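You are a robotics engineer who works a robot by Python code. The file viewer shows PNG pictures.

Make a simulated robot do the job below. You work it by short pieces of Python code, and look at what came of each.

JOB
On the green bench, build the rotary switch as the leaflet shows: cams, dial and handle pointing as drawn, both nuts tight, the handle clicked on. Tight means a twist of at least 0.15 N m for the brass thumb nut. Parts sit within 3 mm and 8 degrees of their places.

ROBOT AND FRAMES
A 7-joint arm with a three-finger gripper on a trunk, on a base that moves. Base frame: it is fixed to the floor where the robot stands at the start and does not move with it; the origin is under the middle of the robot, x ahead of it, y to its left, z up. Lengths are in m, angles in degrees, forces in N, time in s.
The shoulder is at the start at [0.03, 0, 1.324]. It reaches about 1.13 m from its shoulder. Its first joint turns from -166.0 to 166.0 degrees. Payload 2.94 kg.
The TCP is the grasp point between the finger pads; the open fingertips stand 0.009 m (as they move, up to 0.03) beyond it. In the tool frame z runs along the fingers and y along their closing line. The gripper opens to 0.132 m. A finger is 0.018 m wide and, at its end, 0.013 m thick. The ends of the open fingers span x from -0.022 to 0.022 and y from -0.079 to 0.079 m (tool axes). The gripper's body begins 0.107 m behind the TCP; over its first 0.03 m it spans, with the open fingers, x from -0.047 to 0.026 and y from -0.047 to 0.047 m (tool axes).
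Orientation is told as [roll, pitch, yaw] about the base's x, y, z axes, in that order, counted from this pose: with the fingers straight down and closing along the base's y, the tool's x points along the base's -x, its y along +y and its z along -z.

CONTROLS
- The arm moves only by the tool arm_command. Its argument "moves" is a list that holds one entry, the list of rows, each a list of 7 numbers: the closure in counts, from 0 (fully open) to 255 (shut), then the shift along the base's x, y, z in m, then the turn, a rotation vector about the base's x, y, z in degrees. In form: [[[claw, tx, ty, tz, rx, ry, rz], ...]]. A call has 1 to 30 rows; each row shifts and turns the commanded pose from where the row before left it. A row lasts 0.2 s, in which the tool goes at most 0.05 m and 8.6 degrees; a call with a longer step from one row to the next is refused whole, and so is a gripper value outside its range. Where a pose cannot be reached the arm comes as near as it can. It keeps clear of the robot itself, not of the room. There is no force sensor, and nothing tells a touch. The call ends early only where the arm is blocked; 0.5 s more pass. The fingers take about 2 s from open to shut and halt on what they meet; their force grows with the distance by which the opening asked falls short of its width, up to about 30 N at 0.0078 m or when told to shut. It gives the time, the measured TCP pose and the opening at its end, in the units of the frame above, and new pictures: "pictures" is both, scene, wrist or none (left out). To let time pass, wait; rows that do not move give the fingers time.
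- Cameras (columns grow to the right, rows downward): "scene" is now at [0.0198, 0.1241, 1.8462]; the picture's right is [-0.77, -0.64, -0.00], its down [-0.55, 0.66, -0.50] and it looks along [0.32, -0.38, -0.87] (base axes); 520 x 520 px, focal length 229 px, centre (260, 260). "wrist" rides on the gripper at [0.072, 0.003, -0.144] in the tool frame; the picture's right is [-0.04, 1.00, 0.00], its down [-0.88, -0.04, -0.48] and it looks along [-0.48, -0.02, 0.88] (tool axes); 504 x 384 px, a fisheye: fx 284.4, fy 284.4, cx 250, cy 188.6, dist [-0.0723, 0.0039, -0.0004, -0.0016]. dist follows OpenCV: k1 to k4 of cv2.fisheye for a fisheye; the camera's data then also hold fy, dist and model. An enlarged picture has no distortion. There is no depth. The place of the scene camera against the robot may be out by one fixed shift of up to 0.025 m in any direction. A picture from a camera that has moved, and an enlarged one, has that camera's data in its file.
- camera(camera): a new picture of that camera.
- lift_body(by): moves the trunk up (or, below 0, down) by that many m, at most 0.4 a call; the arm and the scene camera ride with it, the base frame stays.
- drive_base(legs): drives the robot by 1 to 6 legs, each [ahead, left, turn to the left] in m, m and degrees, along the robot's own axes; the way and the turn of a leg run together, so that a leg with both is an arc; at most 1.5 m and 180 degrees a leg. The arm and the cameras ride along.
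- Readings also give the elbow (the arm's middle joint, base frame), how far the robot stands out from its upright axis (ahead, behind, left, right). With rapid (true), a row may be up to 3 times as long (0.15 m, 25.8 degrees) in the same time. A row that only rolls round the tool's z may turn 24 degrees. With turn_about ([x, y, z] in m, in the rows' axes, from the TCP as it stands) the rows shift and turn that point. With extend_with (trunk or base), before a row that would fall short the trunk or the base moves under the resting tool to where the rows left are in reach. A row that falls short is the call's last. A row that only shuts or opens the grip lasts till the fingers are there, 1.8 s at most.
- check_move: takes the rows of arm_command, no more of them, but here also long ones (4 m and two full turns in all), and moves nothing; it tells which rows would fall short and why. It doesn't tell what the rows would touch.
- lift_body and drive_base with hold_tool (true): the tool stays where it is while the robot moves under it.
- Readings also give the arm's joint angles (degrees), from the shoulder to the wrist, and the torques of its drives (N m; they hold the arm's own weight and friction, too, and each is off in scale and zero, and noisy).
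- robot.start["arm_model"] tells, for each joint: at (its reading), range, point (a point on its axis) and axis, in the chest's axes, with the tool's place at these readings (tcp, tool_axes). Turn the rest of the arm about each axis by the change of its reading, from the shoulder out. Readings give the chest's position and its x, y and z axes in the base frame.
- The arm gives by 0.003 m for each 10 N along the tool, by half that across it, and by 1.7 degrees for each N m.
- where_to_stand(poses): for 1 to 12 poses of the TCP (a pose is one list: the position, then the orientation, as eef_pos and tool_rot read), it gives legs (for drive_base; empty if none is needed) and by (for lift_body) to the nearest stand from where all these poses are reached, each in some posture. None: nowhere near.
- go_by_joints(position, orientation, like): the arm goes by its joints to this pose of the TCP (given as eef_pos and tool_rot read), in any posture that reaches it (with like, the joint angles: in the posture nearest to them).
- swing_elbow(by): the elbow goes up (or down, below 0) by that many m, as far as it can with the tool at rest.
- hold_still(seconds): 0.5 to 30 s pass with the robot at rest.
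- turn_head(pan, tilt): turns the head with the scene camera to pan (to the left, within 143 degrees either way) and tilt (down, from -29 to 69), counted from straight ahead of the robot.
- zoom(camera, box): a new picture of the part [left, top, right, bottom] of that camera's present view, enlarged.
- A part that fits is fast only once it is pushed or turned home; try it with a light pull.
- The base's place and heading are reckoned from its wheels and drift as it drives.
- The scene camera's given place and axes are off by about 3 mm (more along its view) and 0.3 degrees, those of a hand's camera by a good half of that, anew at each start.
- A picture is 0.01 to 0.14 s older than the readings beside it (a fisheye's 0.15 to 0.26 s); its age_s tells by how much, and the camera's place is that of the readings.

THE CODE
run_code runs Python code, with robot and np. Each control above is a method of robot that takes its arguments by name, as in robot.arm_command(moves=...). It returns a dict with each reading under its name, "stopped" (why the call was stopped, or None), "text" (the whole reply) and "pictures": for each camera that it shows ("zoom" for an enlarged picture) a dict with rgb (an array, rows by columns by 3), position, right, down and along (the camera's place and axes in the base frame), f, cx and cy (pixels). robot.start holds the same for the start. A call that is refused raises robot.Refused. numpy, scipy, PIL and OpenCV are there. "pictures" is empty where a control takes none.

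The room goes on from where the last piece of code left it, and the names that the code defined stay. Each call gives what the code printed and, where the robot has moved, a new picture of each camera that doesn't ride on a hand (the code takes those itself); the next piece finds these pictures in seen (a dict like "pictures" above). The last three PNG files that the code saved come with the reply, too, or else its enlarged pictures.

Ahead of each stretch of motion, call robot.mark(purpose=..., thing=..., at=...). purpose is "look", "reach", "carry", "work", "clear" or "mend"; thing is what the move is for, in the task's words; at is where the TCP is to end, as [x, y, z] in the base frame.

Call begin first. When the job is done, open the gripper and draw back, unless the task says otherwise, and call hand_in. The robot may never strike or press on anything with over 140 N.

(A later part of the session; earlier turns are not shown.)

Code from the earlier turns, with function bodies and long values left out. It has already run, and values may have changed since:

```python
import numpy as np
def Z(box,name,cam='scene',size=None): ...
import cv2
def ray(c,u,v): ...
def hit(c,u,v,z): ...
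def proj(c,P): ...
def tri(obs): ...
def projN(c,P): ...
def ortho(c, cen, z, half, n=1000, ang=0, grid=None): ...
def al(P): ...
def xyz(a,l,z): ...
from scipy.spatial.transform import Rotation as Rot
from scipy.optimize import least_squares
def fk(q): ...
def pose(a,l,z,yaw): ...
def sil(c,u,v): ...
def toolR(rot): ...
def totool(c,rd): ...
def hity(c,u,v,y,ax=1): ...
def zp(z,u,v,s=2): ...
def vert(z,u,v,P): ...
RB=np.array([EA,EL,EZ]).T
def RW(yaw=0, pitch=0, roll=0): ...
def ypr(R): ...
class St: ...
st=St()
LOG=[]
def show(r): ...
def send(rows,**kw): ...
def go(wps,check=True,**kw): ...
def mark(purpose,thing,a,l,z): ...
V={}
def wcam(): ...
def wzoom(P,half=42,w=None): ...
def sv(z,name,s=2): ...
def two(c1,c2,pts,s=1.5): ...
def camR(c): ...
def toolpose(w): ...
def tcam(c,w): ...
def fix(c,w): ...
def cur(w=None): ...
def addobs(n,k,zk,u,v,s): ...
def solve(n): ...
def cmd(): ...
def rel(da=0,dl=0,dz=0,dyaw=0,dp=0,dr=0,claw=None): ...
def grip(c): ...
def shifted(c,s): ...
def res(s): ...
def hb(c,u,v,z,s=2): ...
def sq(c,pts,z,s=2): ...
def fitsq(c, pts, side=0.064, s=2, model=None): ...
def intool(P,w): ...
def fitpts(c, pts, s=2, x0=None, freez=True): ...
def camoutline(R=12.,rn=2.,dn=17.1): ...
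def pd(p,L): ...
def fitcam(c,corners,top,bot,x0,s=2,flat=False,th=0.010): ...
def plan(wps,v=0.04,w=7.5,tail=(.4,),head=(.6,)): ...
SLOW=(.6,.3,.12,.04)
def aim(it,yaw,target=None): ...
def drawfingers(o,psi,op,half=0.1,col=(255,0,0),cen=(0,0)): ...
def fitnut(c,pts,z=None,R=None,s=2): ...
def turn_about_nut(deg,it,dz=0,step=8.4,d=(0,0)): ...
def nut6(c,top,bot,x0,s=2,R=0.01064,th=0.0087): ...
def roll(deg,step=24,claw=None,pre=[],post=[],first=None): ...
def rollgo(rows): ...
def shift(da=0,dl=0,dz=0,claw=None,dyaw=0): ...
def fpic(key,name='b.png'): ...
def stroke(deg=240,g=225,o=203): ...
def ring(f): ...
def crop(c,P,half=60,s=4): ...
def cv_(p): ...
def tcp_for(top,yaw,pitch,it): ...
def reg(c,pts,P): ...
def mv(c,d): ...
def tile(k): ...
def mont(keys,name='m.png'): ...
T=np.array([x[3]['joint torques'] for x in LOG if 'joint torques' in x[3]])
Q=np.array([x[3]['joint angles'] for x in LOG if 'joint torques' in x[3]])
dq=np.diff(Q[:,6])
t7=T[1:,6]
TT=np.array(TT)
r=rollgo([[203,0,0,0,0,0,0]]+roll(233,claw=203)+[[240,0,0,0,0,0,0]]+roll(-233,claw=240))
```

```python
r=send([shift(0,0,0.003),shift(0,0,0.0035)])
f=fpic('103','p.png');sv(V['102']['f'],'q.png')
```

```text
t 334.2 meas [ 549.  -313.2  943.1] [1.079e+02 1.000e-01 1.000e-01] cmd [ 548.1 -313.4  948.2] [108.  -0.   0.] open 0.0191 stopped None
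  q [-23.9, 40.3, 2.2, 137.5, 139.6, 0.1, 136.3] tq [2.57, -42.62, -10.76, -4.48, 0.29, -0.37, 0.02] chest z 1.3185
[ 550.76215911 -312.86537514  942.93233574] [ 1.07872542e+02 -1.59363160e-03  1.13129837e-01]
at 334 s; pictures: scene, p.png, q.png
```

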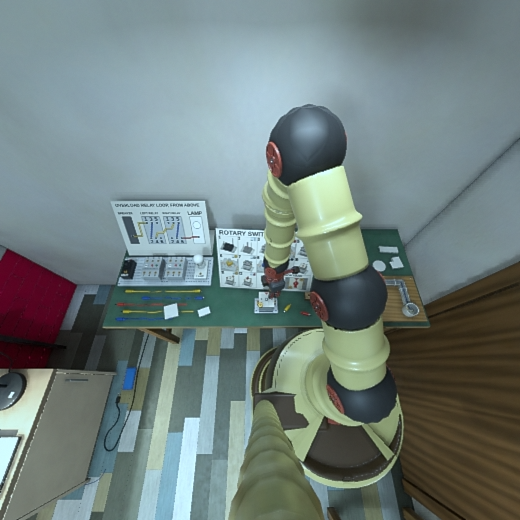

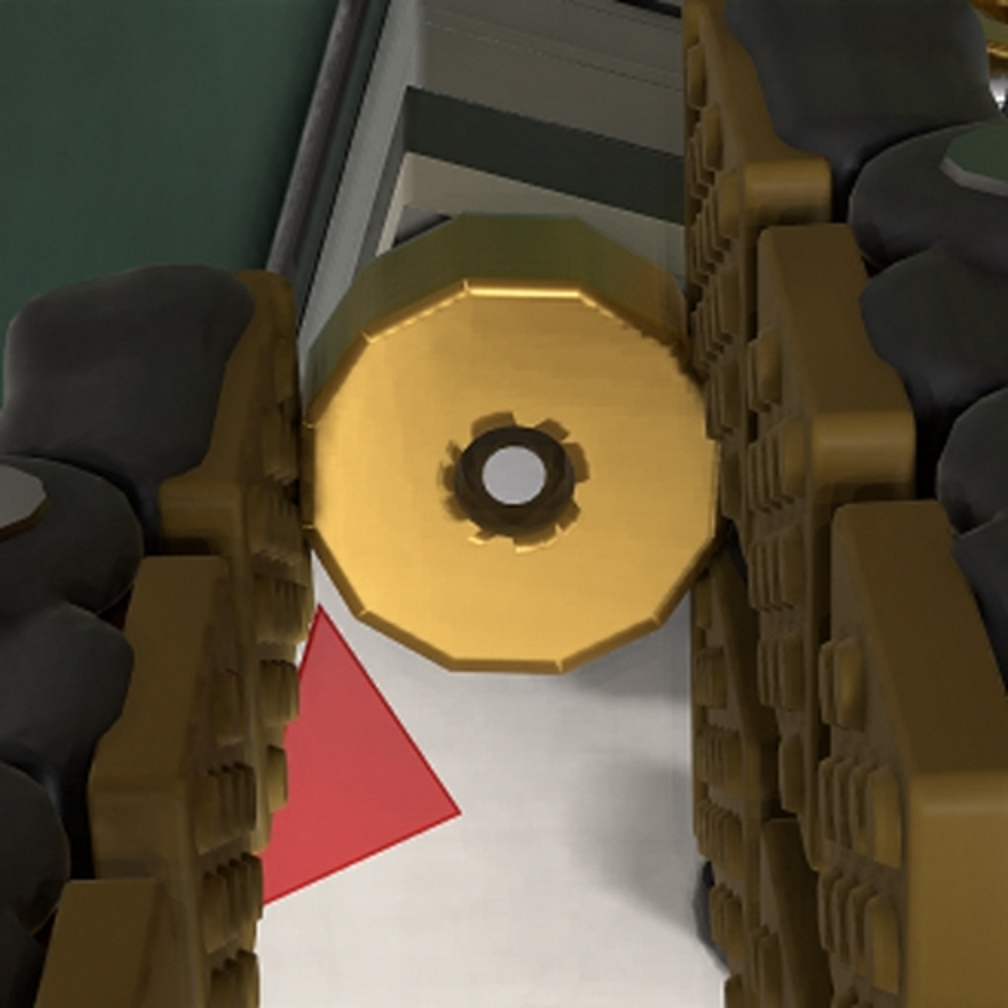

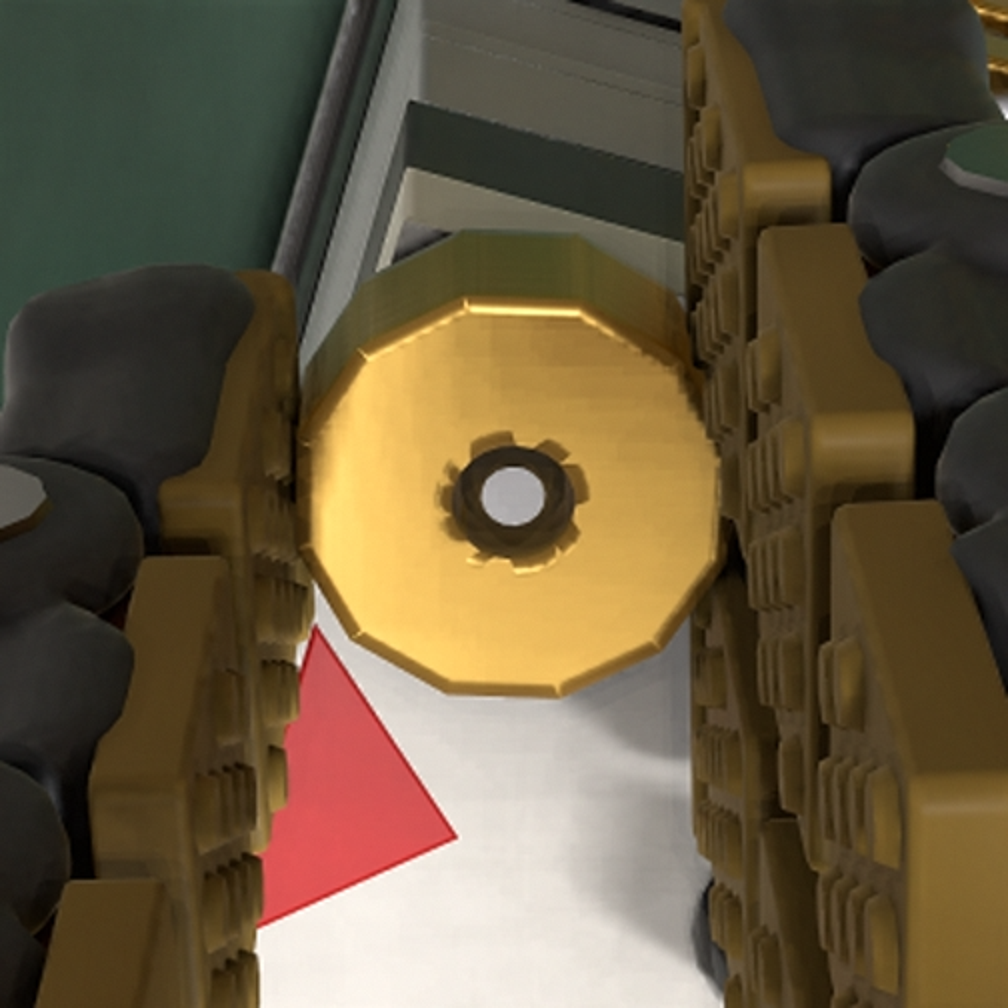

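```python
for i in range(2):
    r=robot.hold_still(seconds=0.5);print(r['clock'],al(np.array(r['eef_pos']))*1000,r['joint torques'],r['opening'])
    fpic('104_%d'%i,None)
for k in ['102','103','104_0','104_1']:
    im=V[k]['f']['rgb'];g=im.astype(float);m=(g.min(2)>130)&((g.max(2)-g.min(2))<25)
    n_,lab,stt,cen=cv2.connectedComponentsWithStats(m.astype(np.uint8))
    print(k,[cen[i].round(2) for i in range(1,n_) if 150<stt[i,4]<1200 and abs(cen[i][0]-252)<40 and abs(cen[i][1]-252)<50])
```

```text
334.7 [ 548.96050795 -313.16546858  943.1       ] [2.92, -41.74, -11.16, -3.93, 0.34, -0.58, 0.21] 0.0191
[ 550.83284094 -312.78468407  942.95512593] [1.07872212e+02 1.65378298e-02 1.16274438e-01]
335.2 [ 548.96050795 -313.16546858  943.1       ] [2.03, -42.12, -11.47, -4.49, 0.2, -0.42, 0.07] 0.0191
[ 550.75978166 -312.81094381  942.95903283] [1.07873539e+02 1.91612828e-02 1.06917668e-01]
102 [array([256.07, 247.62])]
103 [array([256.49, 237.41])]
104_0 [array([256.46, 236.92])]
104_1 [array([256.52, 236.86])]
at 335 s; pictures: scene, 581_zoom.png, 584_zoom.png
```

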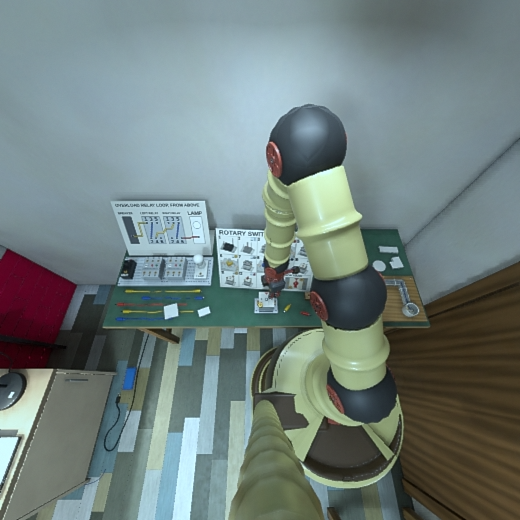

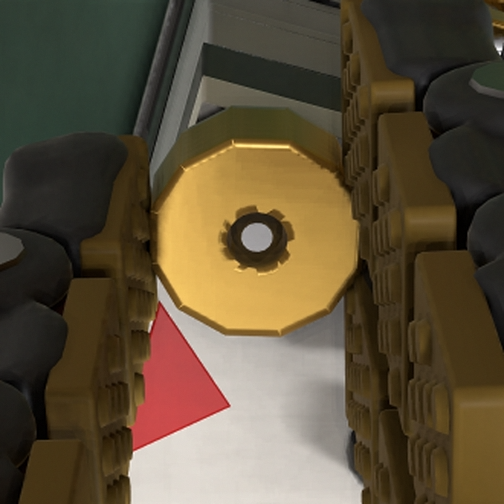

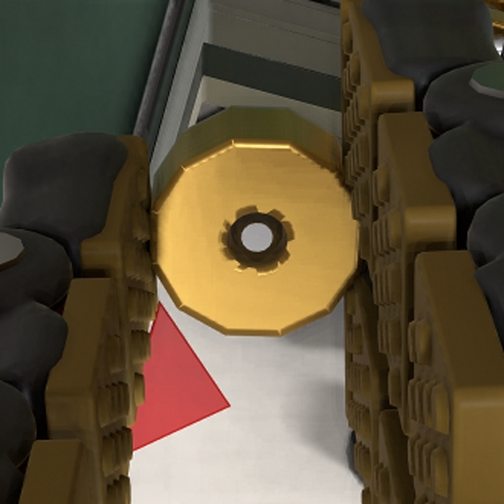

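```python
send([shift(0,0,-0.0035),shift(0,0,-0.0035)]+[[203,0,0,0,0,0,0]])
rollgo(roll(55,claw=203)+[[255,0,0,0,0,0,0]])
fpic('105',None);ks=['105']
for i in range(3):
    r=rollgo(roll(-4,step=2,claw=255));tq=[r['joint torques']]
    for j in range(2): tq.append(robot.hold_still(seconds=0.5)['joint torques'])
    tq=np.array(tq);print('  q7-0.10',(tq[:,6]-0.10).round(2),'q5-0.28',(tq[:,4]-0.28).round(2))
    k='105_%d'%i;fpic(k,None);ks.append(k)
mont(ks);print(st.yaw)
```

```text
t 336.4 meas [ 548.5 -313.1  939.3] [1.079e+02 1.000e-01 1.000e-01] cmd [ 548.1 -313.4  941.2] [108.  -0.   0.] open 0.0271 stopped None
  q [-23.9, 39.1, 5.5, 135.3, 139.6, 0.1, 136.3] tq [2.46, -33.77, -8.7, -1.36, 0.17, -0.35, -0.06] chest z 1.3195
t 338.3 meas [ 548.  -312.9  939.5] [1.628e+02 1.000e-01 2.000e-01] cmd [ 548.1 -313.4  941.2] [163.  -0.   0.] open 0.0196 stopped None
  q [-24.0, 39.4, 5.0, 135.6, 111.9, -0.1, 109.2] tq [2.35, -34.41, -8.57, -1.25, 0.29, -0.68, 0.1] chest z 1.3195
[ 548.8095133  -313.75318637  939.35827319] [1.62795454e+02 1.05252798e-01 2.79979239e-01]
t 339.2 meas [ 549.6 -313.6  939.9] [159.4  -0.2   0.2] cmd [ 548.1 -313.4  941.2] [159.  -0.   0.] open 0.0191 stopped None
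  q [-24.0, 37.0, 9.2, 133.5, 113.4, 0.0, 111.1] tq [2.95, -33.57, -9.53, -2.4, 0.53, -0.75, 0.29] chest z 1.3197
  q7-0.10 [0.19 0.2  0.15] q5-0.28 [0.25 0.02 0.14]
[ 547.44195294 -312.54405841  939.68517503] [ 1.59162827e+02 -1.25455784e-01 -3.22303766e-02]
t 341.1 meas [ 549.7 -313.5  939.9] [ 1.554e+02 -0.000e+00 -1.000e-01] cmd [ 548.1 -313.4  941.2] [155.  -0.   0.] open 0.0191 stopped None
  q [-23.9, 37.1, 9.0, 133.6, 115.5, 0.1, 113.1] tq [2.31, -34.63, -8.59, 0.48, 0.3, -0.96, 0.14] chest z 1.3196
  q7-0.10 [ 0.04  0.11 -0.07] q5-0.28 [0.02 0.06 0.13]
[ 548.64905982 -311.22282224  939.78294395] [ 1.55218170e+02  2.44192785e-02 -1.47367999e-01]
t 343.0 meas [ 549.9 -313.5  940. ] [ 1.511e+02 -0.000e+00 -1.000e-01] cmd [ 548.1 -313.4  941.2] [151.  -0.   0.] open 0.0191 stopped None
  q [-23.7, 37.0, 9.1, 133.6, 117.3, 0.2, 115.3] tq [3.14, -34.53, -8.55, 0.11, 0.42, -1.38, 0.09] chest z 1.3199
  q7-0.10 [-0.01  0.06  0.06] q5-0.28 [0.14 0.02 0.01]
[ 548.06336374 -313.09401858  940.91178512] [ 1.50875619e+02  5.18078661e-02 -6.47428084e-02]
-209.0
at 344 s; pictures: scene, m.png
```

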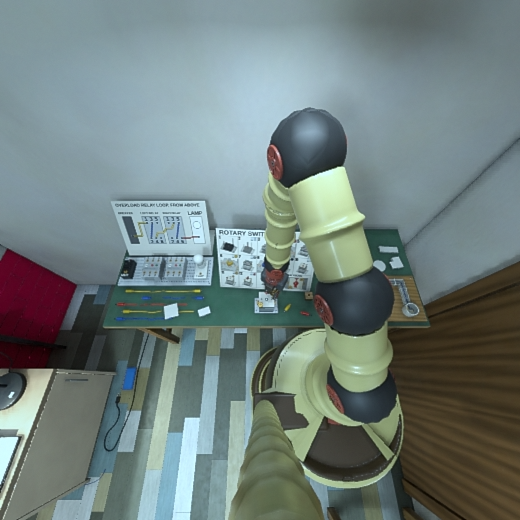

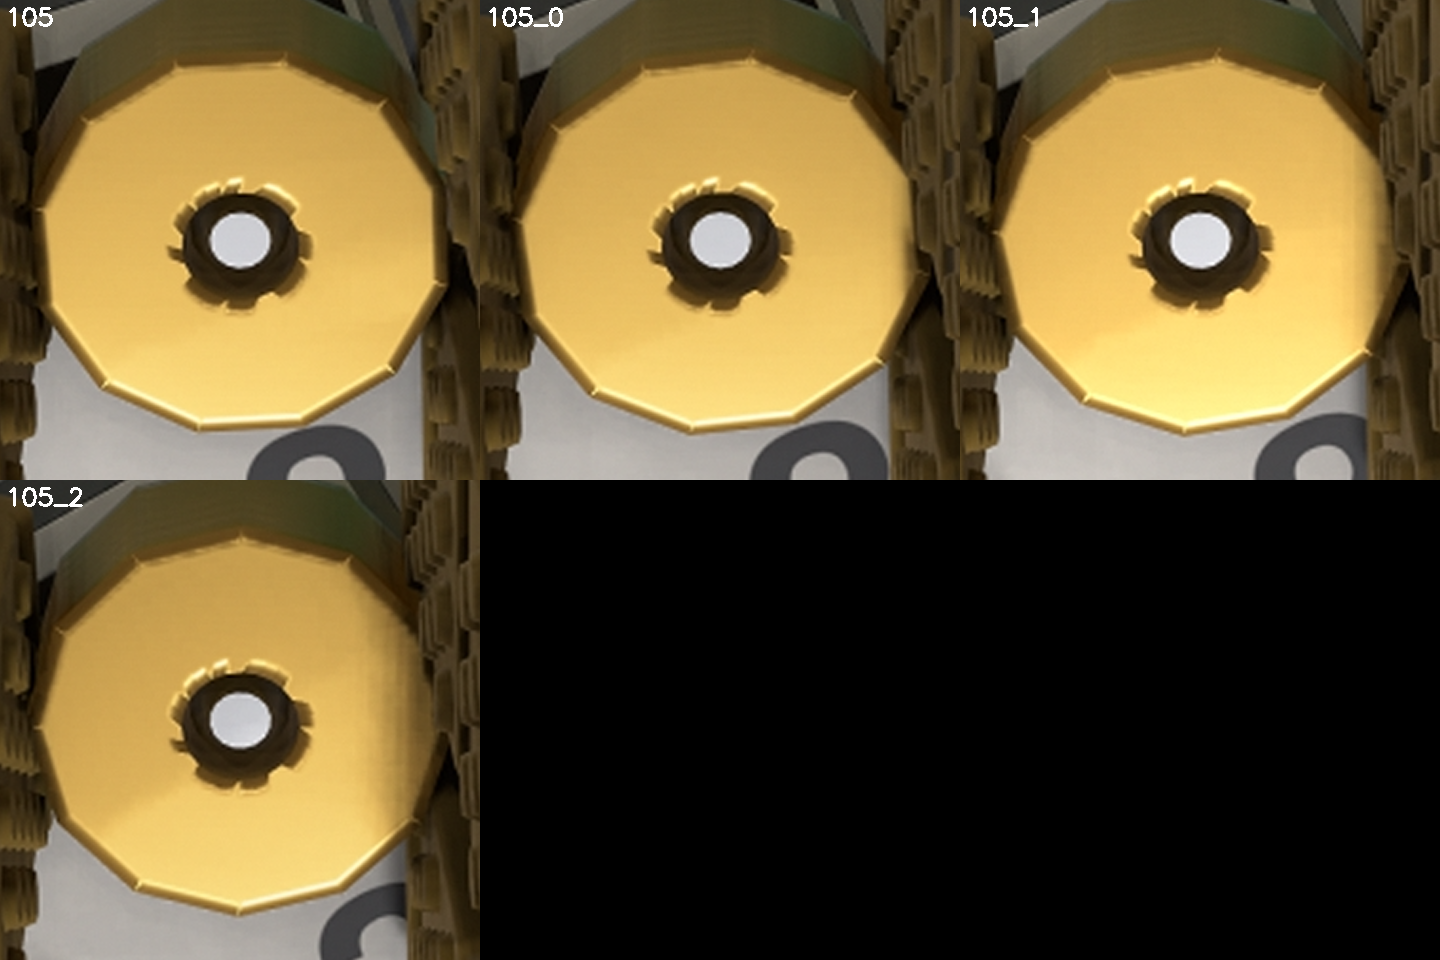

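```python
sv(V['11']['nut2'],'a.png');sv(V['52']['han'],'b.png');sv(V['57']['han'],'c.png')
```

```text
at 344 s; pictures: a.png, b.png, c.png
```

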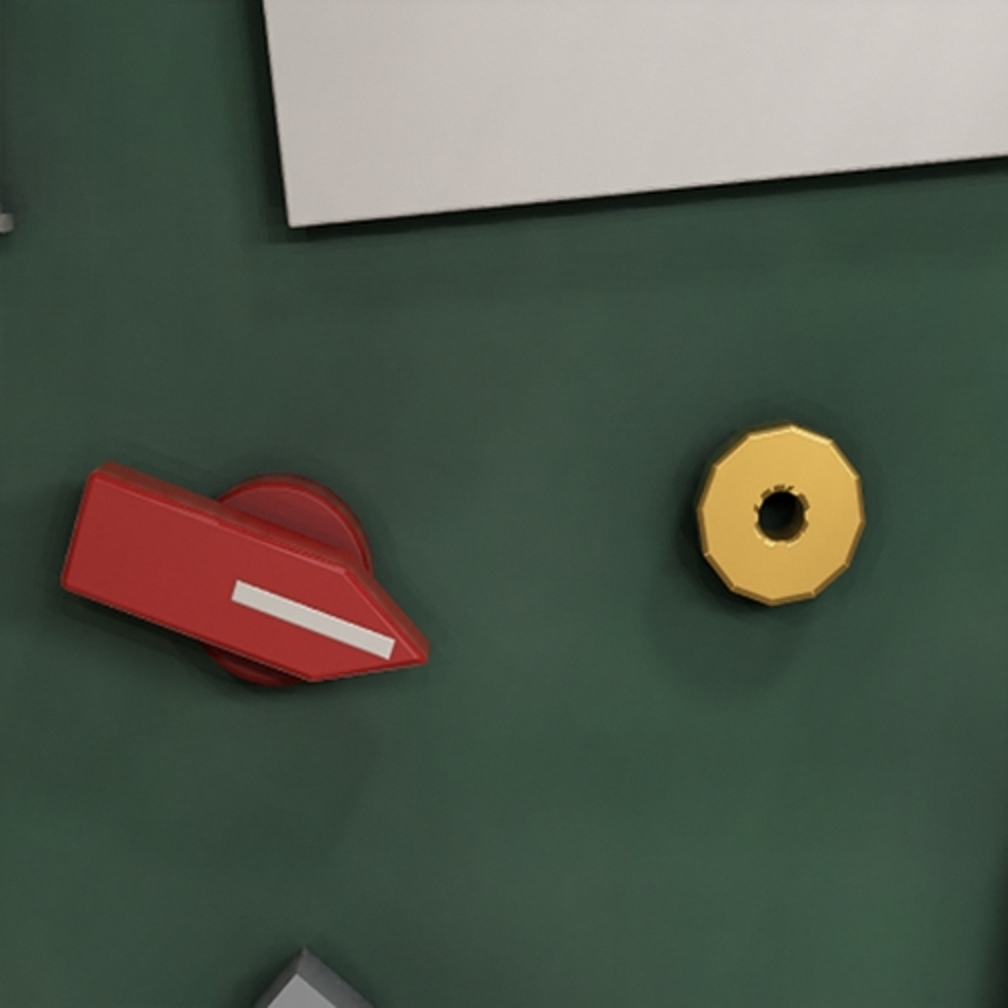

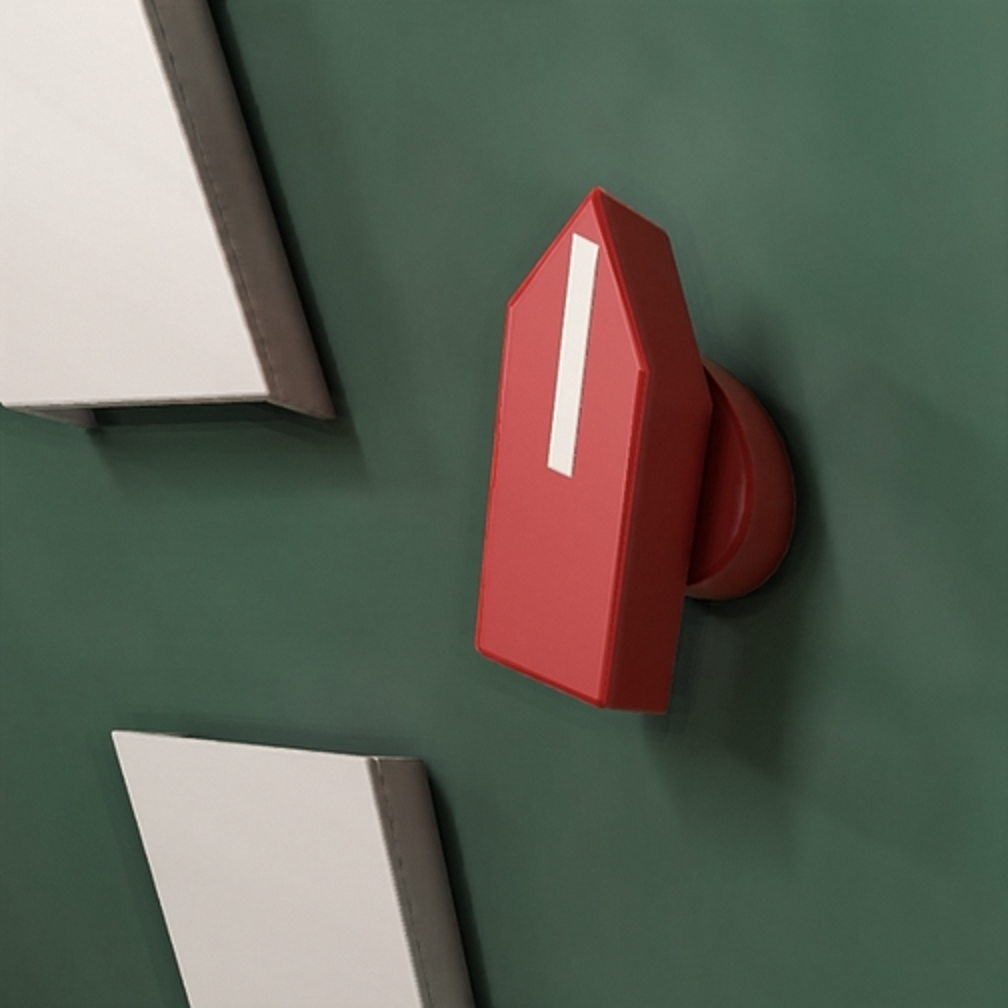

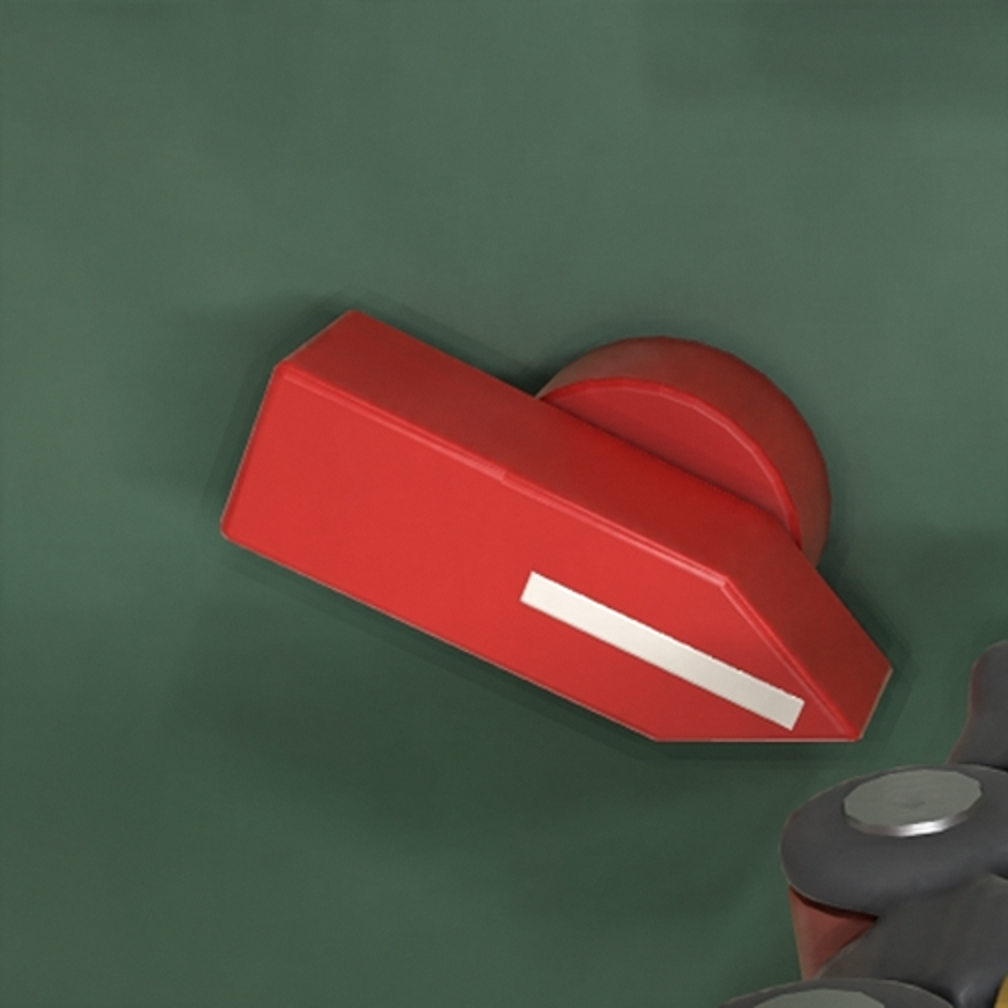

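```python
ca=fix(V['11']['nut2'],V['11']['w']);cb=fix(V['52']['han'],V['52']['w']);cc=fix(V['57']['han'],V['57']['w']);cd=fix(V['90']['han'],V['90']['w'])
F={'s_in_front':[(ca,237,580),(cb,548,467),(cc,532,572),(cd,908,703)],
's_in_back':[(ca,231,600),(cb,571,478),(cc,520,601),(cd,892,716)],
's_tip_front':[(ca,395,640),(cb,574,233),(cc,804,700),(cd,942,751)],
's_tip_back':[(ca,389,659),(cb,599,246),(cc,794,730),(cd,927,763)],
'tail_front':[(ca,92,473),(cb,474,650),(cc,273,369),(cd,901,622)],
'tail_back':[(ca,60,586),(cb,606,708),(cc,219,532),(cd,818,697)],
'sh_front':[(ca,346,568),(cb,508,306),(cc,729,578),(cd,961,704)],
'sh_back':[(ca,315,682),(cb,646,371),(cc,656,741),(cd,875,771)],
'tip':[(ca,429,662),(cb,598,186),(cc,862,741),(cd,940,767)],
'tip_bot':[(cb,670,236),(cc,892,670)],
'tail_back_bot':[(cb,668,714),(cd,735,707)]}
HP={}
for k,o in F.items():
    P,e=tri([zp(*x) for x in o]);HP[k]=al(P);print(k,(al(P)*1000).round(1),e)
# in one view
zt=np.mean([HP[k][2] for k in list(F)[:9]])
print('ztop',zt)
for k in list(F)[:9]: print(k,hb(*F[k][2],zt),hb(*F[k][0],zt))
def circ(c,pts,z):
    Q=np.array([al(hit(*zp(c,u,v),z))[:2] for u,v in pts])*1000
    o=least_squares(lambda x:np.linalg.norm(Q-x[:2],axis=1)-x[2],np.r_[Q.mean(0),10]);return o.x.round(2),np.abs(o.fun).max().round(2)
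for z in (0.8235,0.826): print('hub bottom',z,circ(cc,[(540,394),(590,353),(660,336),(735,354),(800,412),(830,490)],z),circ(cb,[(735,378),(780,435),(796,500),(775,570),(720,600)],z))
for z in (0.832,0.834,0.836): print('hub top',z,circ(cc,[(545,398),(600,378),(660,383),(730,415),(780,475),(798,530)],z),circ(ca,[(220,497),(275,479),(330,497),(364,555),(215,655),(255,683),(290,685)],z))
for z in (0.832,0.834,0.836): print('bar bottom',z,hb(cc,354,311,z),hb(cc,892,670,z))
```

```text
s_in_front [ 771.8 -693.8  851.3] [0.002, 0.0008, 0.0016, 0.0007]
s_in_back [ 774.  -694.8  851.3] [0.002, 0.0009, 0.0016, 0.0006]
s_tip_front [ 779.4 -675.4  851.2] [0.002, 0.0007, 0.0016, 0.0006]
s_tip_back [ 781.6 -676.2  851.2] [0.002, 0.0008, 0.0016, 0.0006]
tail_front [ 759.4 -710.1  850.9] [0.0018, 0.0009, 0.0014, 0.0006]
tail_back [ 771.6 -715.1  850.6] [0.002, 0.0008, 0.0018, 0.0008]
sh_front [ 771.1 -680.8  850.7] [0.0019, 0.0009, 0.0017, 0.0006]
sh_back [ 783.7 -685.7  850.6] [0.0022, 0.0009, 0.0014, 0.0008]
tip [ 782.2 -671.5  850.6] [0.002, 0.0009, 0.0016, 0.0008]
tip_bot [ 781.7 -671.5  835. ] [0.0008, 0.0008]
tail_back_bot [ 771.6 -715.8  837.8] [0.0003, 0.0003]
ztop 0.8509256186594785
s_in_front [ 770.9 -692.5  850.9] [ 773.7 -694.5  850.9]
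s_in_back [ 773.1 -693.5  850.9] [ 776.  -695.4  850.9]
s_tip_front [ 778.3 -674.3  850.9] [ 781.4 -676.   850.9]
s_tip_back [ 780.6 -675.   850.9] [ 783.5 -676.9  850.9]
tail_front [ 758.6 -708.7  850.9] [ 761.2 -710.5  850.9]
tail_back [ 770.3 -713.3  850.9] [ 773.5 -715.7  850.9]
sh_front [ 769.9 -679.3  850.9] [ 773.  -681.3  850.9]
sh_back [ 782.5 -684.5  850.9] [ 785.8 -686.   850.9]
tip [ 780.9 -670.2  850.9] [ 784.1 -672.   850.9]
hub bottom 0.8235 (array([ 773.63, -689.41,   11.81]), np.float64(0.13)) (array([ 773.83, -691.37,   11.89]), np.float64(0.11))
hub bottom 0.826 (array([ 772.75, -688.8 ,   11.67]), np.float64(0.13)) (array([ 774.93, -691.72,   11.76]), np.float64(0.11))
hub top 0.832 (array([ 774.2 , -689.93,   11.57]), np.float64(0.06)) (array([ 776.7 , -691.45,   12.15]), np.float64(0.42))
hub top 0.834 (array([ 773.47, -689.41,   11.45]), np.float64(0.06)) (array([ 776.45, -691.28,   12.08]), np.float64(0.41))
hub top 0.836 (array([ 772.73, -688.9 ,   11.34]), np.float64(0.06)) (array([ 776.21, -691.12,   12.02]), np.float64(0.41))
bar bottom 0.832 [ 759.9 -709.9  832. ] [ 783.2 -671.3  832. ]
bar bottom 0.834 [ 759.3 -709.2  834. ] [ 782.4 -671.   834. ]
bar bottom 0.836 [ 758.7 -708.5  836. ] [ 781.6 -670.7  836. ]
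at 344 s; pictures: none, as the robot has not moved
```

```python
print('strips',hb(cb,332,418,.8235),hb(cb,425,762,.8235),al(tri([zp(cb,268,400),zp(cd,884,465)])[0]))
HD=68.1;hd=np.array([np.cos(np.radians(HD)),np.sin(np.radians(HD))]);HC=np.array([0.7738,-0.6902])
G=HC-0.002*hd
W=[(0.5481,-0.3134,0.964,-208,0,0,200),(0.55,-0.40,0.997,-190,0,0,195),(0.578,-0.565,1.0,-160,0,0,190),(0.69,-0.665,0.965,-130,0,0,190),(G[0]-0.006,G[1],0.91,HD-180-2,0,0,190),(G[0],G[1],0.888,HD-180,0,0,190)]
go(W,tail=SLOW,check='only')
mark('clear','second brass thumb nut',0.5481,-0.3134,0.964)
grip(200)
mark('reach','red handle',G[0],G[1],0.8625)
go(W,tail=SLOW)
w=wcam();g=wzoom((HC[0],HC[1],0.842),42,w);V['106']=dict(w=w,rd=st.rd,g=g);print(cur(w));sv(g,'g.png')
```

```text
strips [ 733.3 -686.4  823.5] [ 733.  -721.1  823.5] [ 0.71987504 -0.68313929  0.80747317]
18 would fall short: row 2, 8, 9, 10, 11, 12, 13, 14 (row 2: joint 4, 5 at its end (1 is at the shoulder); short by 0.037 m and 7.0 degrees; another posture of the arm reaches the last pose; with extend_with the robot looks for a place from which the rows are in reach)
t 344.9 meas [ 548.1 -314.6  940.5] [150.9   0.2   0. ] cmd [ 548.1 -313.4  941.2] [151.  -0.   0.] open 0.0284 stopped None
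  q [-23.7, 38.2, 6.9, 134.8, 117.4, 0.2, 115.2] tq [2.0, -33.96, -8.51, -1.43, 0.21, -0.38, 0.03] chest z 1.3183
t 347.2 meas [ 547.4 -315.3  962.8] [152.1  -0.3   0. ] cmd [ 773.1 -692.1  888. ] [-111.9   -0.     0. ] open 0.0293 stopped None
  q [-24.0, 42.3, -7.6, 143.7, 163.0, -1.3, 68.7] tq [1.36, -34.62, -7.63, -2.1, 0.2, -0.31, 0.08] chest z 1.3188
(array([ 0.54774741, -0.31444484,  0.96310622]), array([152.12845272,  -0.4169292 ,   0.1721952 ]))
at 347 s; pictures: scene, g.png
```

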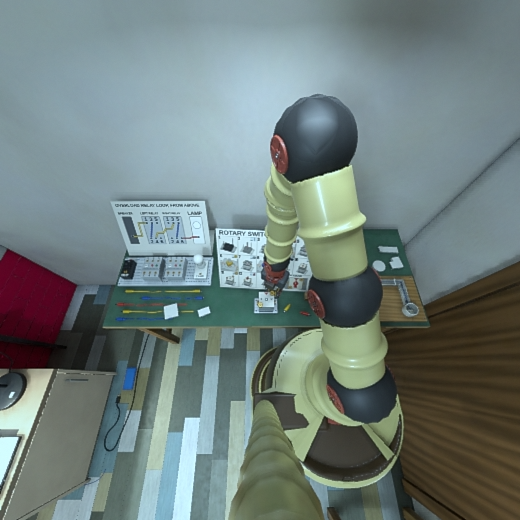

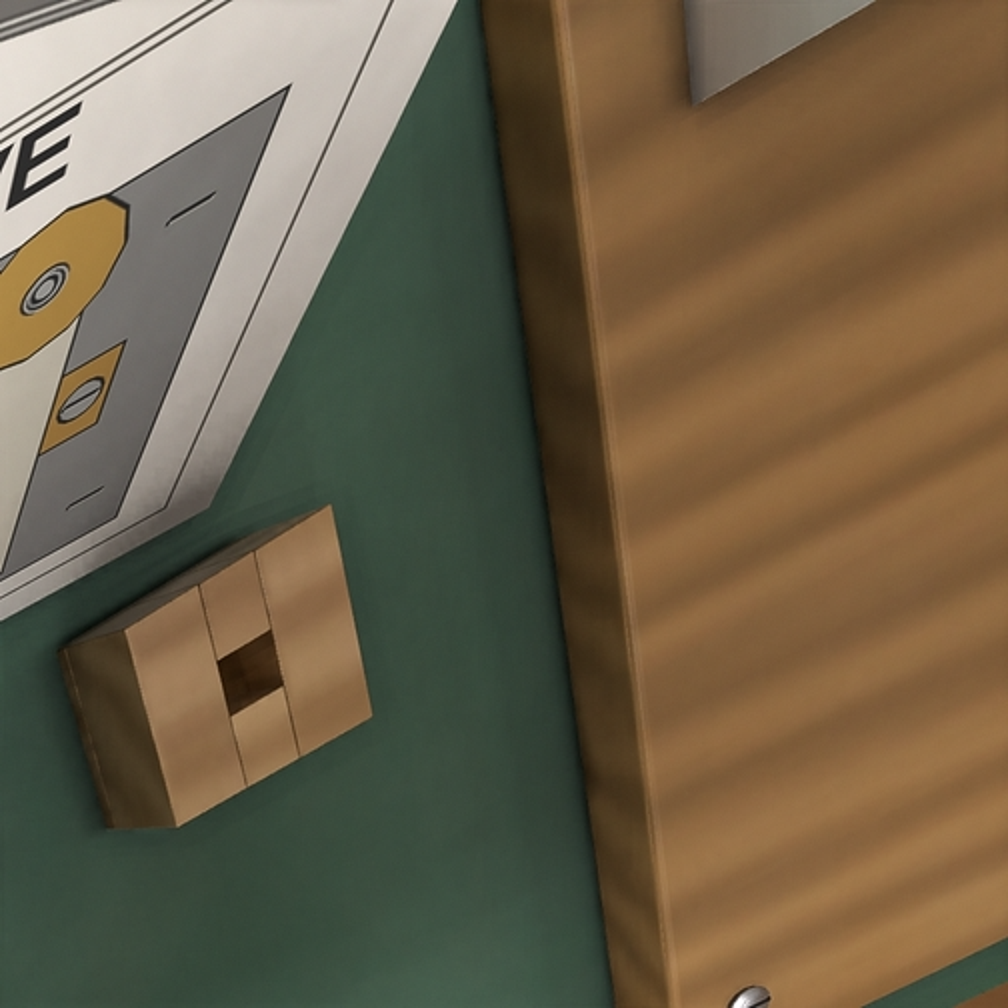

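```python
print(st.rd['text'])
for j in robot.start['arm_model']['joints'] if isinstance(robot.start['arm_model'],dict) and 'joints' in robot.start['arm_model'] else [robot.start['arm_model']]: print(j)
```

```text
clock: 347.2
eef_pos: [0.3789, -0.5054, 0.9628]
tool_rot: [0.0, 0.3, 128.9]
opening: 0.0293
joint angles: [-24.0, 42.3, -7.6, 143.7, 163.0, -1.3, 68.7]
joint torques: [1.36, -34.62, -7.63, -2.1, 0.2, -0.31, 0.08]
elbow: [0.3198, -0.5083, 1.6476]
out of reach, approached as far as the arm can: row 2 (row 2: joint 4, 5 at its end (1 is at the shoulder); short by 0.038 m and 7.0 degrees)
joints allow a turn about the tool's z of: [100.0, -240.0]
trunk travel left (down, up): [-0.384, 0.156]
robot x, y, heading: [-0.0225, -0.4994, -23.3]
stands out: [0.458, 0.286, 0.275, 0.27]
chest position: [-0.0145, -0.4977, 1.3188]
chest axes: [[0.9187, -0.3949, -0.0043], [0.3949, 0.9187, -0.0025], [0.0049, 0.0006, 1.0]]
head pan, tilt: [0.0, 62.0]
{'at': [107.03, 9.94, 34.66, 98.52, 0.04, 36.79, -107.07], 'range': [[-164.0, 164.0], [-84.0, 118.0], [-26.0, 95.0], [2.0, 147.0], [-164.0, 164.0], [-115.0, 115.0], [-172.0, 172.0]], 'point': [[0.0307, 0.0032, -0.177], [0.0308, 0.0036, 0.001], [0.0196, -0.0327, 0.2214], [-0.0349, -0.2107, 0.3519], [-0.0679, -0.3185, 0.2715], [-0.1174, -0.4802, 0.0475], [-0.1174, -0.4806, -0.0225]], 'axis': [[-0.0006, -0.0027, -1.0], [0.9562, -0.2928, 0.0002], [0.9562, -0.2928, 0.0002], [0.9562, -0.2928, 0.0002], [-0.1762, -0.5761, -0.7982], [0.956, -0.2934, 0.0007], [-0.0007, -0.0045, -1.0]], 'slides': [False, False, False, False, False, False, False], 'tcp': [-0.1176, -0.4814, -0.2205], 'tool_axes': [[-1.0, -0.0001, 0.0007], [-0.0001, 1.0, -0.0045], [-0.0007, -0.0045, -1.0]]}
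at 347 s; pictures: none, as the robot has not moved
```

```python
for x in LOG[40:75]:
    if 'joint angles' in x[3]: print((x[0]*1000).round(0),x[1].round(0),x[3]['joint angles'])
AM=robot.start['arm_model']
def fk(q,rd=None,pts=False):
    rd=rd or st.rd;R=np.eye(3);t=np.zeros(3)
    for i in range(7):
        Ri=Rot.from_rotvec(np.array(AM['axis'][i])*np.radians(q[i]-AM['at'][i])).as_matrix();p=np.array(AM['point'][i])
        t=t+R@(p-Ri@p);R=R@Ri
    C=np.array(rd['chest axes']).T;P=C@(R@np.array(AM['tcp'])+t)+np.array(rd['chest position'])
    return P,C@R@np.array(AM['tool_axes']).T
q0=np.array(st.rd['joint angles']);P,R=fk(q0);print(al(P),ypr(R))
def ik(p,yaw,like):
    def rs(q):
        P,R=fk(q);return np.r_[(P-RB@np.array(p))*1000,Rot.from_matrix(R@RW(yaw,0,0).T).as_rotvec(degrees=True)*5,(q-like)*0.01]
    return least_squares(rs,np.array(like,float)).x
for tgt,yaw in [((0.60,-0.60,1.0),-135),((0.62,-0.62,1.0),-130)]:
    q1=ik(tgt,yaw,np.array([15,42,-5,128,0,15,115.]));print(q1.round(1))
    for s in np.linspace(0,1,11):
        P,R=fk(q0+(q1-q0)*s);print('  ',(al(P)*1000).round(0),ypr(R).round(1),(al(P+R@np.array([0.096,0,-0.144]))*1000).round(0))
```

```text
[ 870. -157.  920.] [83. -0.  0.] [-25.0, 53.6, 24.6, 57.9, -0.1, 43.4, -58.2]
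[ 875. -156.  855.] [82. -0.  0.] [-24.9, 61.3, 24.0, 52.7, 0.1, 41.6, -57.6]
[ 523. -288.  959.] [90. -0.  0.] [-29.3, 7.7, 50.8, 111.1, -0.5, 10.1, -60.0]
[ 523. -288.  947.] [90. -0.  0.] [-29.4, 9.2, 51.6, 110.0, -0.6, 9.0, -60.2]
[ 523. -288.  910.] [90. -0.  0.] [-29.4, 13.9, 54.0, 106.6, -1.0, 5.4, -59.8]
[ 523. -288.  910.] [90. -0.  0.] [-29.4, 13.9, 54.0, 106.6, -1.4, 5.4, -59.4]
[ 477. -202.  900.] [64. -0.  0.] [-44.5, 16.3, 53.6, 103.9, -1.6, 6.1, -18.1]
[ 477. -204.  856.] [64. -0.  0.] [-43.9, 22.0, 56.1, 99.1, 3.3, 2.7, -24.0]
[ 523. -288.  960.] [-70.  -0.   0.] [-28.9, 8.1, 49.9, 111.8, 1.5, 10.2, 96.8]
[ 524. -288.  946.] [-70.  -0.   0.] [-28.9, 9.9, 50.7, 110.4, 1.8, 8.9, 96.6]
[ 523. -288.  925.] [-70.  -0.   0.] [-29.0, 12.4, 52.1, 108.6, 2.3, 6.8, 96.1]
[ 523. -288.  925.] [-70.  -0.   0.] [-29.0, 12.5, 52.1, 108.6, 2.1, 6.8, 96.4]
[ 862. -305.  910.] [-100.   -0.    0.] [-13.6, 46.6, 29.6, 67.3, 0.0, 36.4, 113.4]
[ 860. -307.  855.] [-101.   -0.    0.] [-13.5, 51.8, 30.5, 64.4, 0.5, 32.8, 113.3]
[ 523. -289.  959.] [-90.  -0.   0.] [-28.8, 7.5, 50.6, 111.4, 1.5, 10.3, 117.2]
[ 523. -289.  945.] [-90.  -0.   0.] [-28.9, 9.3, 51.6, 110.2, 1.7, 8.8, 117.0]
[ 523. -289.  922.] [-90.  -0.   0.] [-28.8, 12.2, 52.9, 108.1, 2.1, 6.6, 116.6]
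[ 523. -289.  922.] [-90.  -0.   0.] [-28.8, 12.3, 53.0, 108.0, 1.8, 6.5, 116.9]
[ 874. -793.  905.] [-87.  -0.   0.] [26.2, 56.8, 24.6, 53.0, -0.1, 45.3, 60.3]
[ 877. -792.  853.] [-87.  -0.   0.] [26.1, 62.6, 24.3, 49.6, 0.4, 43.4, 60.6]
[ 523. -288.  958.] [-90.  -0.   0.] [-29.2, 7.6, 51.1, 110.7, 0.8, 10.6, 118.4]
[ 523. -288.  944.] [-90.  -0.   0.] [-29.0, 9.3, 52.0, 109.5, 1.0, 9.3, 118.1]
[ 523. -288.  932.] [-90.  -0.   0.] [-28.8, 10.6, 52.8, 108.5, 2.4, 7.9, 116.5]
[ 523. -288.  932.] [-90.  -0.   0.] [-28.9, 10.8, 53.0, 108.4, 2.0, 7.6, 117.0]
[ 770. -629.  890.] [ 8. -0.  0.] [16.2, 37.0, 39.6, 77.0, -0.1, 26.1, -24.7]
[ 768. -626.  856.] [ 8. -0.  0.] [16.1, 40.6, 40.3, 75.0, 0.2, 23.8, -24.5]
[ 499. -263.  961.] [-165.   -0.    0.] [-34.7, 7.2, 50.5, 112.5, 0.7, 9.7, -161.0]
[ 499. -264.  953.] [-165.   -0.    0.] [-34.6, 7.9, 50.8, 111.9, 0.6, 9.3, -161.1]
[ 497. -265.  953.] [30. -0.  0.] [-34.8, 8.1, 50.8, 112.3, -1.2, 8.7, 5.9]
[ 498. -264.  956.] [30. -0.  0.] [-34.7, 7.9, 50.6, 112.3, -0.9, 9.1, 5.3]
[ 499. -263.  952.] [30. -0.  0.] [-34.8, 7.6, 52.1, 110.9, -1.0, 9.6, 5.6]
[ 500. -263.  950.] [30. -0.  0.] [-34.7, 8.0, 52.2, 110.6, -0.9, 9.4, 5.4]
[ 499. -263.  948.] [30. -0.  0.] [-34.6, 8.1, 52.3, 110.5, -0.4, 9.2, 4.8]
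[ 498. -264.  947.] [-75.  -0.   0.] [-34.5, 7.3, 52.6, 110.9, 1.3, 9.2, 108.3]
[ 498. -264.  946.] [-75.  -0.   0.] [-34.4, 8.4, 51.6, 111.3, 1.3, 8.7, 108.3]
[ 0.54765755 -0.31430103  0.96337145] [152.22730235  -0.4062761    0.3472321 ]
[ 19.9  36.4  -3.7 135.9   1.9  11.3 113.2]
   [ 548. -314.  963.] [152.2  -0.4   0.3] [ 632. -358. 1108.]
   [ 572. -334.  967.] [159.5  -1.8  -1.3] [ 656. -369. 1114.]
   [ 592. -354.  970.] [166.7  -3.2  -2.5] [ 676. -380. 1119.]
   [ 608. -375.  974.] [174.   -4.5  -3.4] [ 691. -393. 1125.]
   [ 620. -398.  978.] [-178.7   -5.5   -3.9] [ 702. -406. 1131.]
   [ 627. -424.  982.] [-171.3   -6.1   -4. ] [ 708. -422. 1135.]
   [ 629. -452.  986.] [-164.    -6.2   -3.7] [ 709. -439. 1139.]
   [ 627. -483.  990.] [-156.6   -5.7   -3. ] [ 705. -458. 1142.]
   [ 621. -519.  993.] [-149.3   -4.5   -2.1] [ 696. -480. 1144.]
   [ 612. -557.  996.] [-142.1   -2.6   -1. ] [ 684. -505. 1144.]
   [ 600. -600. 1000.] [-135.    0.   -0.] [ 668. -532. 1144.]
[ 21.5  38.1  -4.7 132.4   1.6  14.  106.9]
   [ 548. -314.  963.] [152.2  -0.4   0.3] [ 632. -358. 1108.]
   [ 576. -333.  966.] [160.   -2.1  -1.7] [ 660. -367. 1114.]
   [ 601. -352.  970.] [167.7  -3.9  -3.2] [ 684. -378. 1120.]
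   [ 621. -373.  974.] [175.5  -5.5  -4.3] [ 702. -390. 1126.]
   [ 636. -396.  978.] [-176.7   -6.8   -4.8] [ 715. -404. 1132.]
   [ 645. -423.  982.] [-168.8   -7.7   -4.7] [ 722. -420. 1137.]
   [ 650. -453.  986.] [-160.9   -7.8   -4.2] [ 724. -438. 1142.]
   [ 648. -488.  989.] [-152.9   -7.2   -3.3] [ 721. -460. 1144.]
   [ 643. -527.  993.] [-145.1   -5.8   -2.2] [ 712. -485. 1145.]
   [ 633. -571.  996.] [-137.4   -3.3   -1. ] [ 699. -514. 1145.]
   [ 620. -620. 1000.] [-130.    0.    0.] [ 682. -546. 1144.]
at 347 s; pictures: none, as the robot has not moved
```

```python
print(robot.check_move(moves=[[[195,0,0,0,0,0,0]]])['text'])
st.p=xyz(0.5477,-0.3143,0.9638);st.R=RW(-207.9,0,0);st.yaw=-207.9;st.claw=198
def chk(W,**kw):
    rows,F=plan(W,**kw);print(len(rows),robot.check_move(moves=[rows[:30]])['text']);return rows,F
for zz,mid in [(0.966,(0.58,-0.46)),(0.966,(0.575,-0.46)),(0.975,(0.585,-0.46))]:
    W=[(mid[0],mid[1],zz,-110,0,0,195),(0.585,-0.57,zz,-30,0,0,190),(0.69,-0.665,0.955,30,0,0,190),(G[0],G[1],0.888,HD,0,0,190)]
    chk(W,w=8.4,tail=SLOW)
```

```text
every row is in reach
37 would fall short: row 9, 13 (row 9: joint 5 at its end (1 is at the shoulder); short by 0.013 m and 8.0 degrees; another posture of the arm reaches the last pose; with extend_with the robot looks for a place from which the rows are in reach)
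37 would fall short: row 11, 15, 18, 20, 22, 23, 24, 25, 26, 27, 28, 29, 30 (row 11: joint 5 at its end (1 is at the shoulder); short by 0.005 m and 3.0 degrees; another posture of the arm reaches the last pose; with extend_with the robot looks for a place from which the rows are in reach)
37 would fall short: row 7, 11, 16, 20, 22, 24 (row 7: joint 4, 5 at its end (1 is at the shoulder); short by 0.009 m and 6.0 degrees; another posture of the arm reaches the last pose; with extend_with the robot looks for a place from which the rows are in reach)
at 347 s; pictures: scene
```

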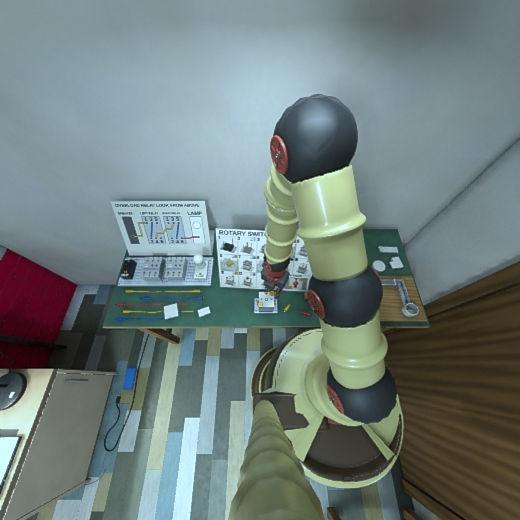

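```python
rd2=dict(st.rd);rd2['chest position']=list(np.array(st.rd['chest position'])+[0,0,0.04])
HPTS=np.array([[0,0.03,0.025],[0,-0.03,0.025],[0.022,0.03,0.025],[-0.022,0.03,0.025],[0.096,0.03,-0.12],[0.096,-0.03,-0.12],[0.096,0,-0.16]]+[[0.064*np.cos(t),0.064*np.sin(t),z] for t in np.arange(8)*np.pi/4 for z in(-0.07,-0.14,-0.2)])
def leafd(P):
    p=al(P);A=np.array([0.60,0.8235]);B=np.array([0.745,1.09]);t=np.clip((p[[0,2]]-A)@(B-A)/((B-A)@(B-A)),0,1)
    return np.linalg.norm(np.r_[p[[0,2]]-(A+t*(B-A)),p[1]-np.clip(p[1],-0.505,-0.07)])
def ik2(p,yaw,like):
    def rs(q):
        P,R=fk(q,rd2);return np.r_[(P-RB@np.array(p))*1000,Rot.from_matrix(R@RW(yaw,0,0).T).as_rotvec(degrees=True)*5,(q-like)*0.01]
    return least_squares(rs,np.array(like,float)).x
for tgt,yaw,lk in [((0.62,-0.64,1.0),20,[20,25,22,118,0,12,-40]),((0.64,-0.66,1.0),30,[20,25,25,112,0,15,-50])]:
    q1=ik2(tgt,yaw,np.array(lk,float));print(q1.round(1))
    for s in np.linspace(0,1,11):
        P,R=fk(q0+(q1-q0)*s,rd2);print('  ',(al(P)*1000).round(0),ypr(R).round(1),round(min(leafd(P+R@h) for h in HPTS),3))
```

```text
[ 23.8  29.1  22.6 115.1   1.7  13.1 -45.5]
   [ 548. -314. 1003.] [152.2  -0.4   0.3] 0.103
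   [ 578. -334. 1003.] [175.   -2.3  -0.9] 0.076
   [ 604. -355. 1004.] [-162.2   -4.7   -0.7] 0.043
   [ 625. -378. 1004.] [-139.3   -6.5    1. ] 0.02
   [ 641. -405. 1005.] [-116.2   -7.     3.5] 0.006
   [ 651. -434. 1005.] [-93.2  -6.    6. ] 0.003
   [ 655. -467. 1004.] [-70.4  -3.7   7.5] 0.001
   [ 654. -504. 1004.] [-47.7  -0.9   7.4] 0.006
   [ 647. -545. 1002.] [-25.1   1.2   5.7] 0.02
   [ 636. -590. 1001.] [-2.5  1.7  2.8] 0.059
   [ 620. -640. 1000.] [20. -0. -0.] 0.109
[ 25.1  28.9  25.3 109.2   1.4  16.5 -56.4]
   [ 548. -314. 1003.] [152.2  -0.4   0.3] 0.103
   [ 584. -332. 1003.] [176.   -2.9  -1.3] 0.07
   [ 615. -352. 1004.] [-160.2   -5.9   -0.9] 0.033
   [ 640. -374. 1005.] [-136.2   -8.1    1.4] 0.006
   [ 660. -401. 1005.] [-111.9   -8.5    4.8] 0.002
   [ 672. -431. 1006.] [-87.8  -6.9   8.1] 0.013
   [ 678. -466. 1005.] [-64.   -3.7   9.8] 0.008
   [ 677. -506. 1004.] [-40.5  -0.1   9.4] 0.005
   [ 670. -552. 1002.] [-16.9   2.4   6.8] 0.017
   [ 658. -603. 1001.] [6.7 2.6 3.2] 0.065
   [ 640. -660. 1000.] [30. -0. -0.] 0.115
at 347 s; pictures: none, as the robot has not moved
```

```python
def sweep(q0,q1,rd):
    d=[];zz=[]
    for s in np.linspace(0,1,21):
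        P,R=fk(q0+(q1-q0)*s,rd);d.append(min(leafd(P+R@h) for h in HPTS));zz.append(P[2])
    return round(min(d),3),round(min(zz),3)
for tgt in [(0.56,-0.60,1.02),(0.53,-0.58,1.02),(0.53,-0.52,1.02),(0.50,-0.55,1.02),(0.55,-0.50,1.02)]:
  for yaw in (-20,30):
    out=[]
    for q3 in (0,20,45):
        lk=np.array([15,40-q3*0.7,q3,138-q3*0.55,0,5,-20.])
        q1=ik2(tgt,yaw,lk);out.append((q1.round(0).tolist(),sweep(q0,q1,rd2)))
    print(tgt,yaw,out)
```

```text
(0.56, -0.6, 1.02) -20 [([22.0, 37.0, -1.0, 140.0, 5.0, 5.0, -7.0], (np.float64(0.049), np.float64(1.003))), ([22.0, 25.0, 19.0, 129.0, 3.0, 7.0, -5.0], (np.float64(0.045), np.float64(1.003))), ([22.0, 10.0, 43.0, 114.0, 2.0, 13.0, -4.0], (np.float64(0.035), np.float64(1.003)))]
(0.56, -0.6, 1.02) 30 [([22.0, 36.0, 1.0, 139.0, 4.0, 5.0, -56.0], (np.float64(0.051), np.float64(1.003))), ([22.0, 24.0, 21.0, 127.0, 3.0, 7.0, -55.0], (np.float64(0.046), np.float64(1.003))), ([22.0, 9.0, 44.0, 113.0, 2.0, 13.0, -54.0], (np.float64(0.036), np.float64(1.003)))]
(0.53, -0.58, 1.02) -20 [([21.0, 30.0, 9.0, 139.0, 15.0, 1.0, -16.0], (np.float64(0.069), np.float64(1.003))), ([21.0, 23.0, 20.0, 133.0, 7.0, 3.0, -8.0], (np.float64(0.066), np.float64(1.003))), ([21.0, 7.0, 45.0, 119.0, 2.0, 10.0, -3.0], (np.float64(0.055), np.float64(1.003)))]
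(0.53, -0.58, 1.02) 30 [([21.0, 41.0, -10.0, 149.0, -84.0, -0.0, 34.0], (np.float64(0.07), np.float64(1.003))), ([21.0, 19.0, 27.0, 129.0, 5.0, 5.0, -55.0], (np.float64(0.063), np.float64(1.003))), ([21.0, 6.0, 46.0, 118.0, 2.0, 10.0, -53.0], (np.float64(0.054), np.float64(1.003)))]
(0.53, -0.52, 1.02) -20 [([11.0, 38.0, -6.0, 149.0, -11.0, -2.0, 20.0], (np.float64(0.082), np.float64(1.003))), ([11.0, 23.0, 21.0, 135.0, 14.0, 1.0, -5.0], (np.float64(0.078), np.float64(1.003))), ([11.0, 6.0, 44.0, 121.0, 3.0, 8.0, 7.0], (np.float64(0.067), np.float64(1.003)))]
(0.53, -0.52, 1.02) 30 [([11.0, 35.0, -1.0, 147.0, -13.0, -2.0, -28.0], (np.float64(0.081), np.float64(1.003))), ([11.0, 17.0, 29.0, 130.0, 6.0, 3.0, -46.0], (np.float64(0.074), np.float64(1.003))), ([11.0, 4.0, 47.0, 120.0, 2.0, 9.0, -43.0], (np.float64(0.066), np.float64(1.003)))]
(0.5, -0.55, 1.02) -20 [([17.0, 34.0, 0.0, 149.0, -5.0, -4.0, 7.0], (np.float64(0.092), np.float64(1.003))), ([17.0, 27.0, 13.0, 142.0, -8.0, -3.0, 10.0], (np.float64(0.089), np.float64(1.003))), ([17.0, 5.0, 45.0, 124.0, 4.0, 6.0, -1.0], (np.float64(0.076), np.float64(1.003)))]
(0.5, -0.55, 1.02) 30 [([17.0, 33.0, 4.0, 147.0, -5.0, -4.0, -42.0], (np.float64(0.089), np.float64(1.003))), ([17.0, 23.0, 20.0, 139.0, -15.0, -1.0, -33.0], (np.float64(0.085), np.float64(1.003))), ([17.0, 2.0, 49.0, 122.0, 3.0, 7.0, -50.0], (np.float64(0.073), np.float64(1.003)))]
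(0.55, -0.5, 1.02) -20 [([7.0, 33.0, 4.0, 142.0, 18.0, 1.0, -5.0], (np.float64(0.074), np.float64(1.003))), ([7.0, 26.0, 16.0, 135.0, 8.0, 3.0, 6.0], (np.float64(0.071), np.float64(1.003))), ([7.0, 7.0, 44.0, 119.0, 2.0, 10.0, 11.0], (np.float64(0.061), np.float64(1.003)))]
(0.55, -0.5, 1.02) 30 [([7.0, 27.0, 13.0, 137.0, 9.0, 2.0, -46.0], (np.float64(0.073), np.float64(1.003))), ([7.0, 20.0, 25.0, 131.0, 4.0, 4.0, -41.0], (np.float64(0.069), np.float64(1.003))), ([7.0, 6.0, 46.0, 118.0, 2.0, 10.0, -39.0], (np.float64(0.061), np.float64(1.003)))]
at 347 s; pictures: none, as the robot has not moved
```

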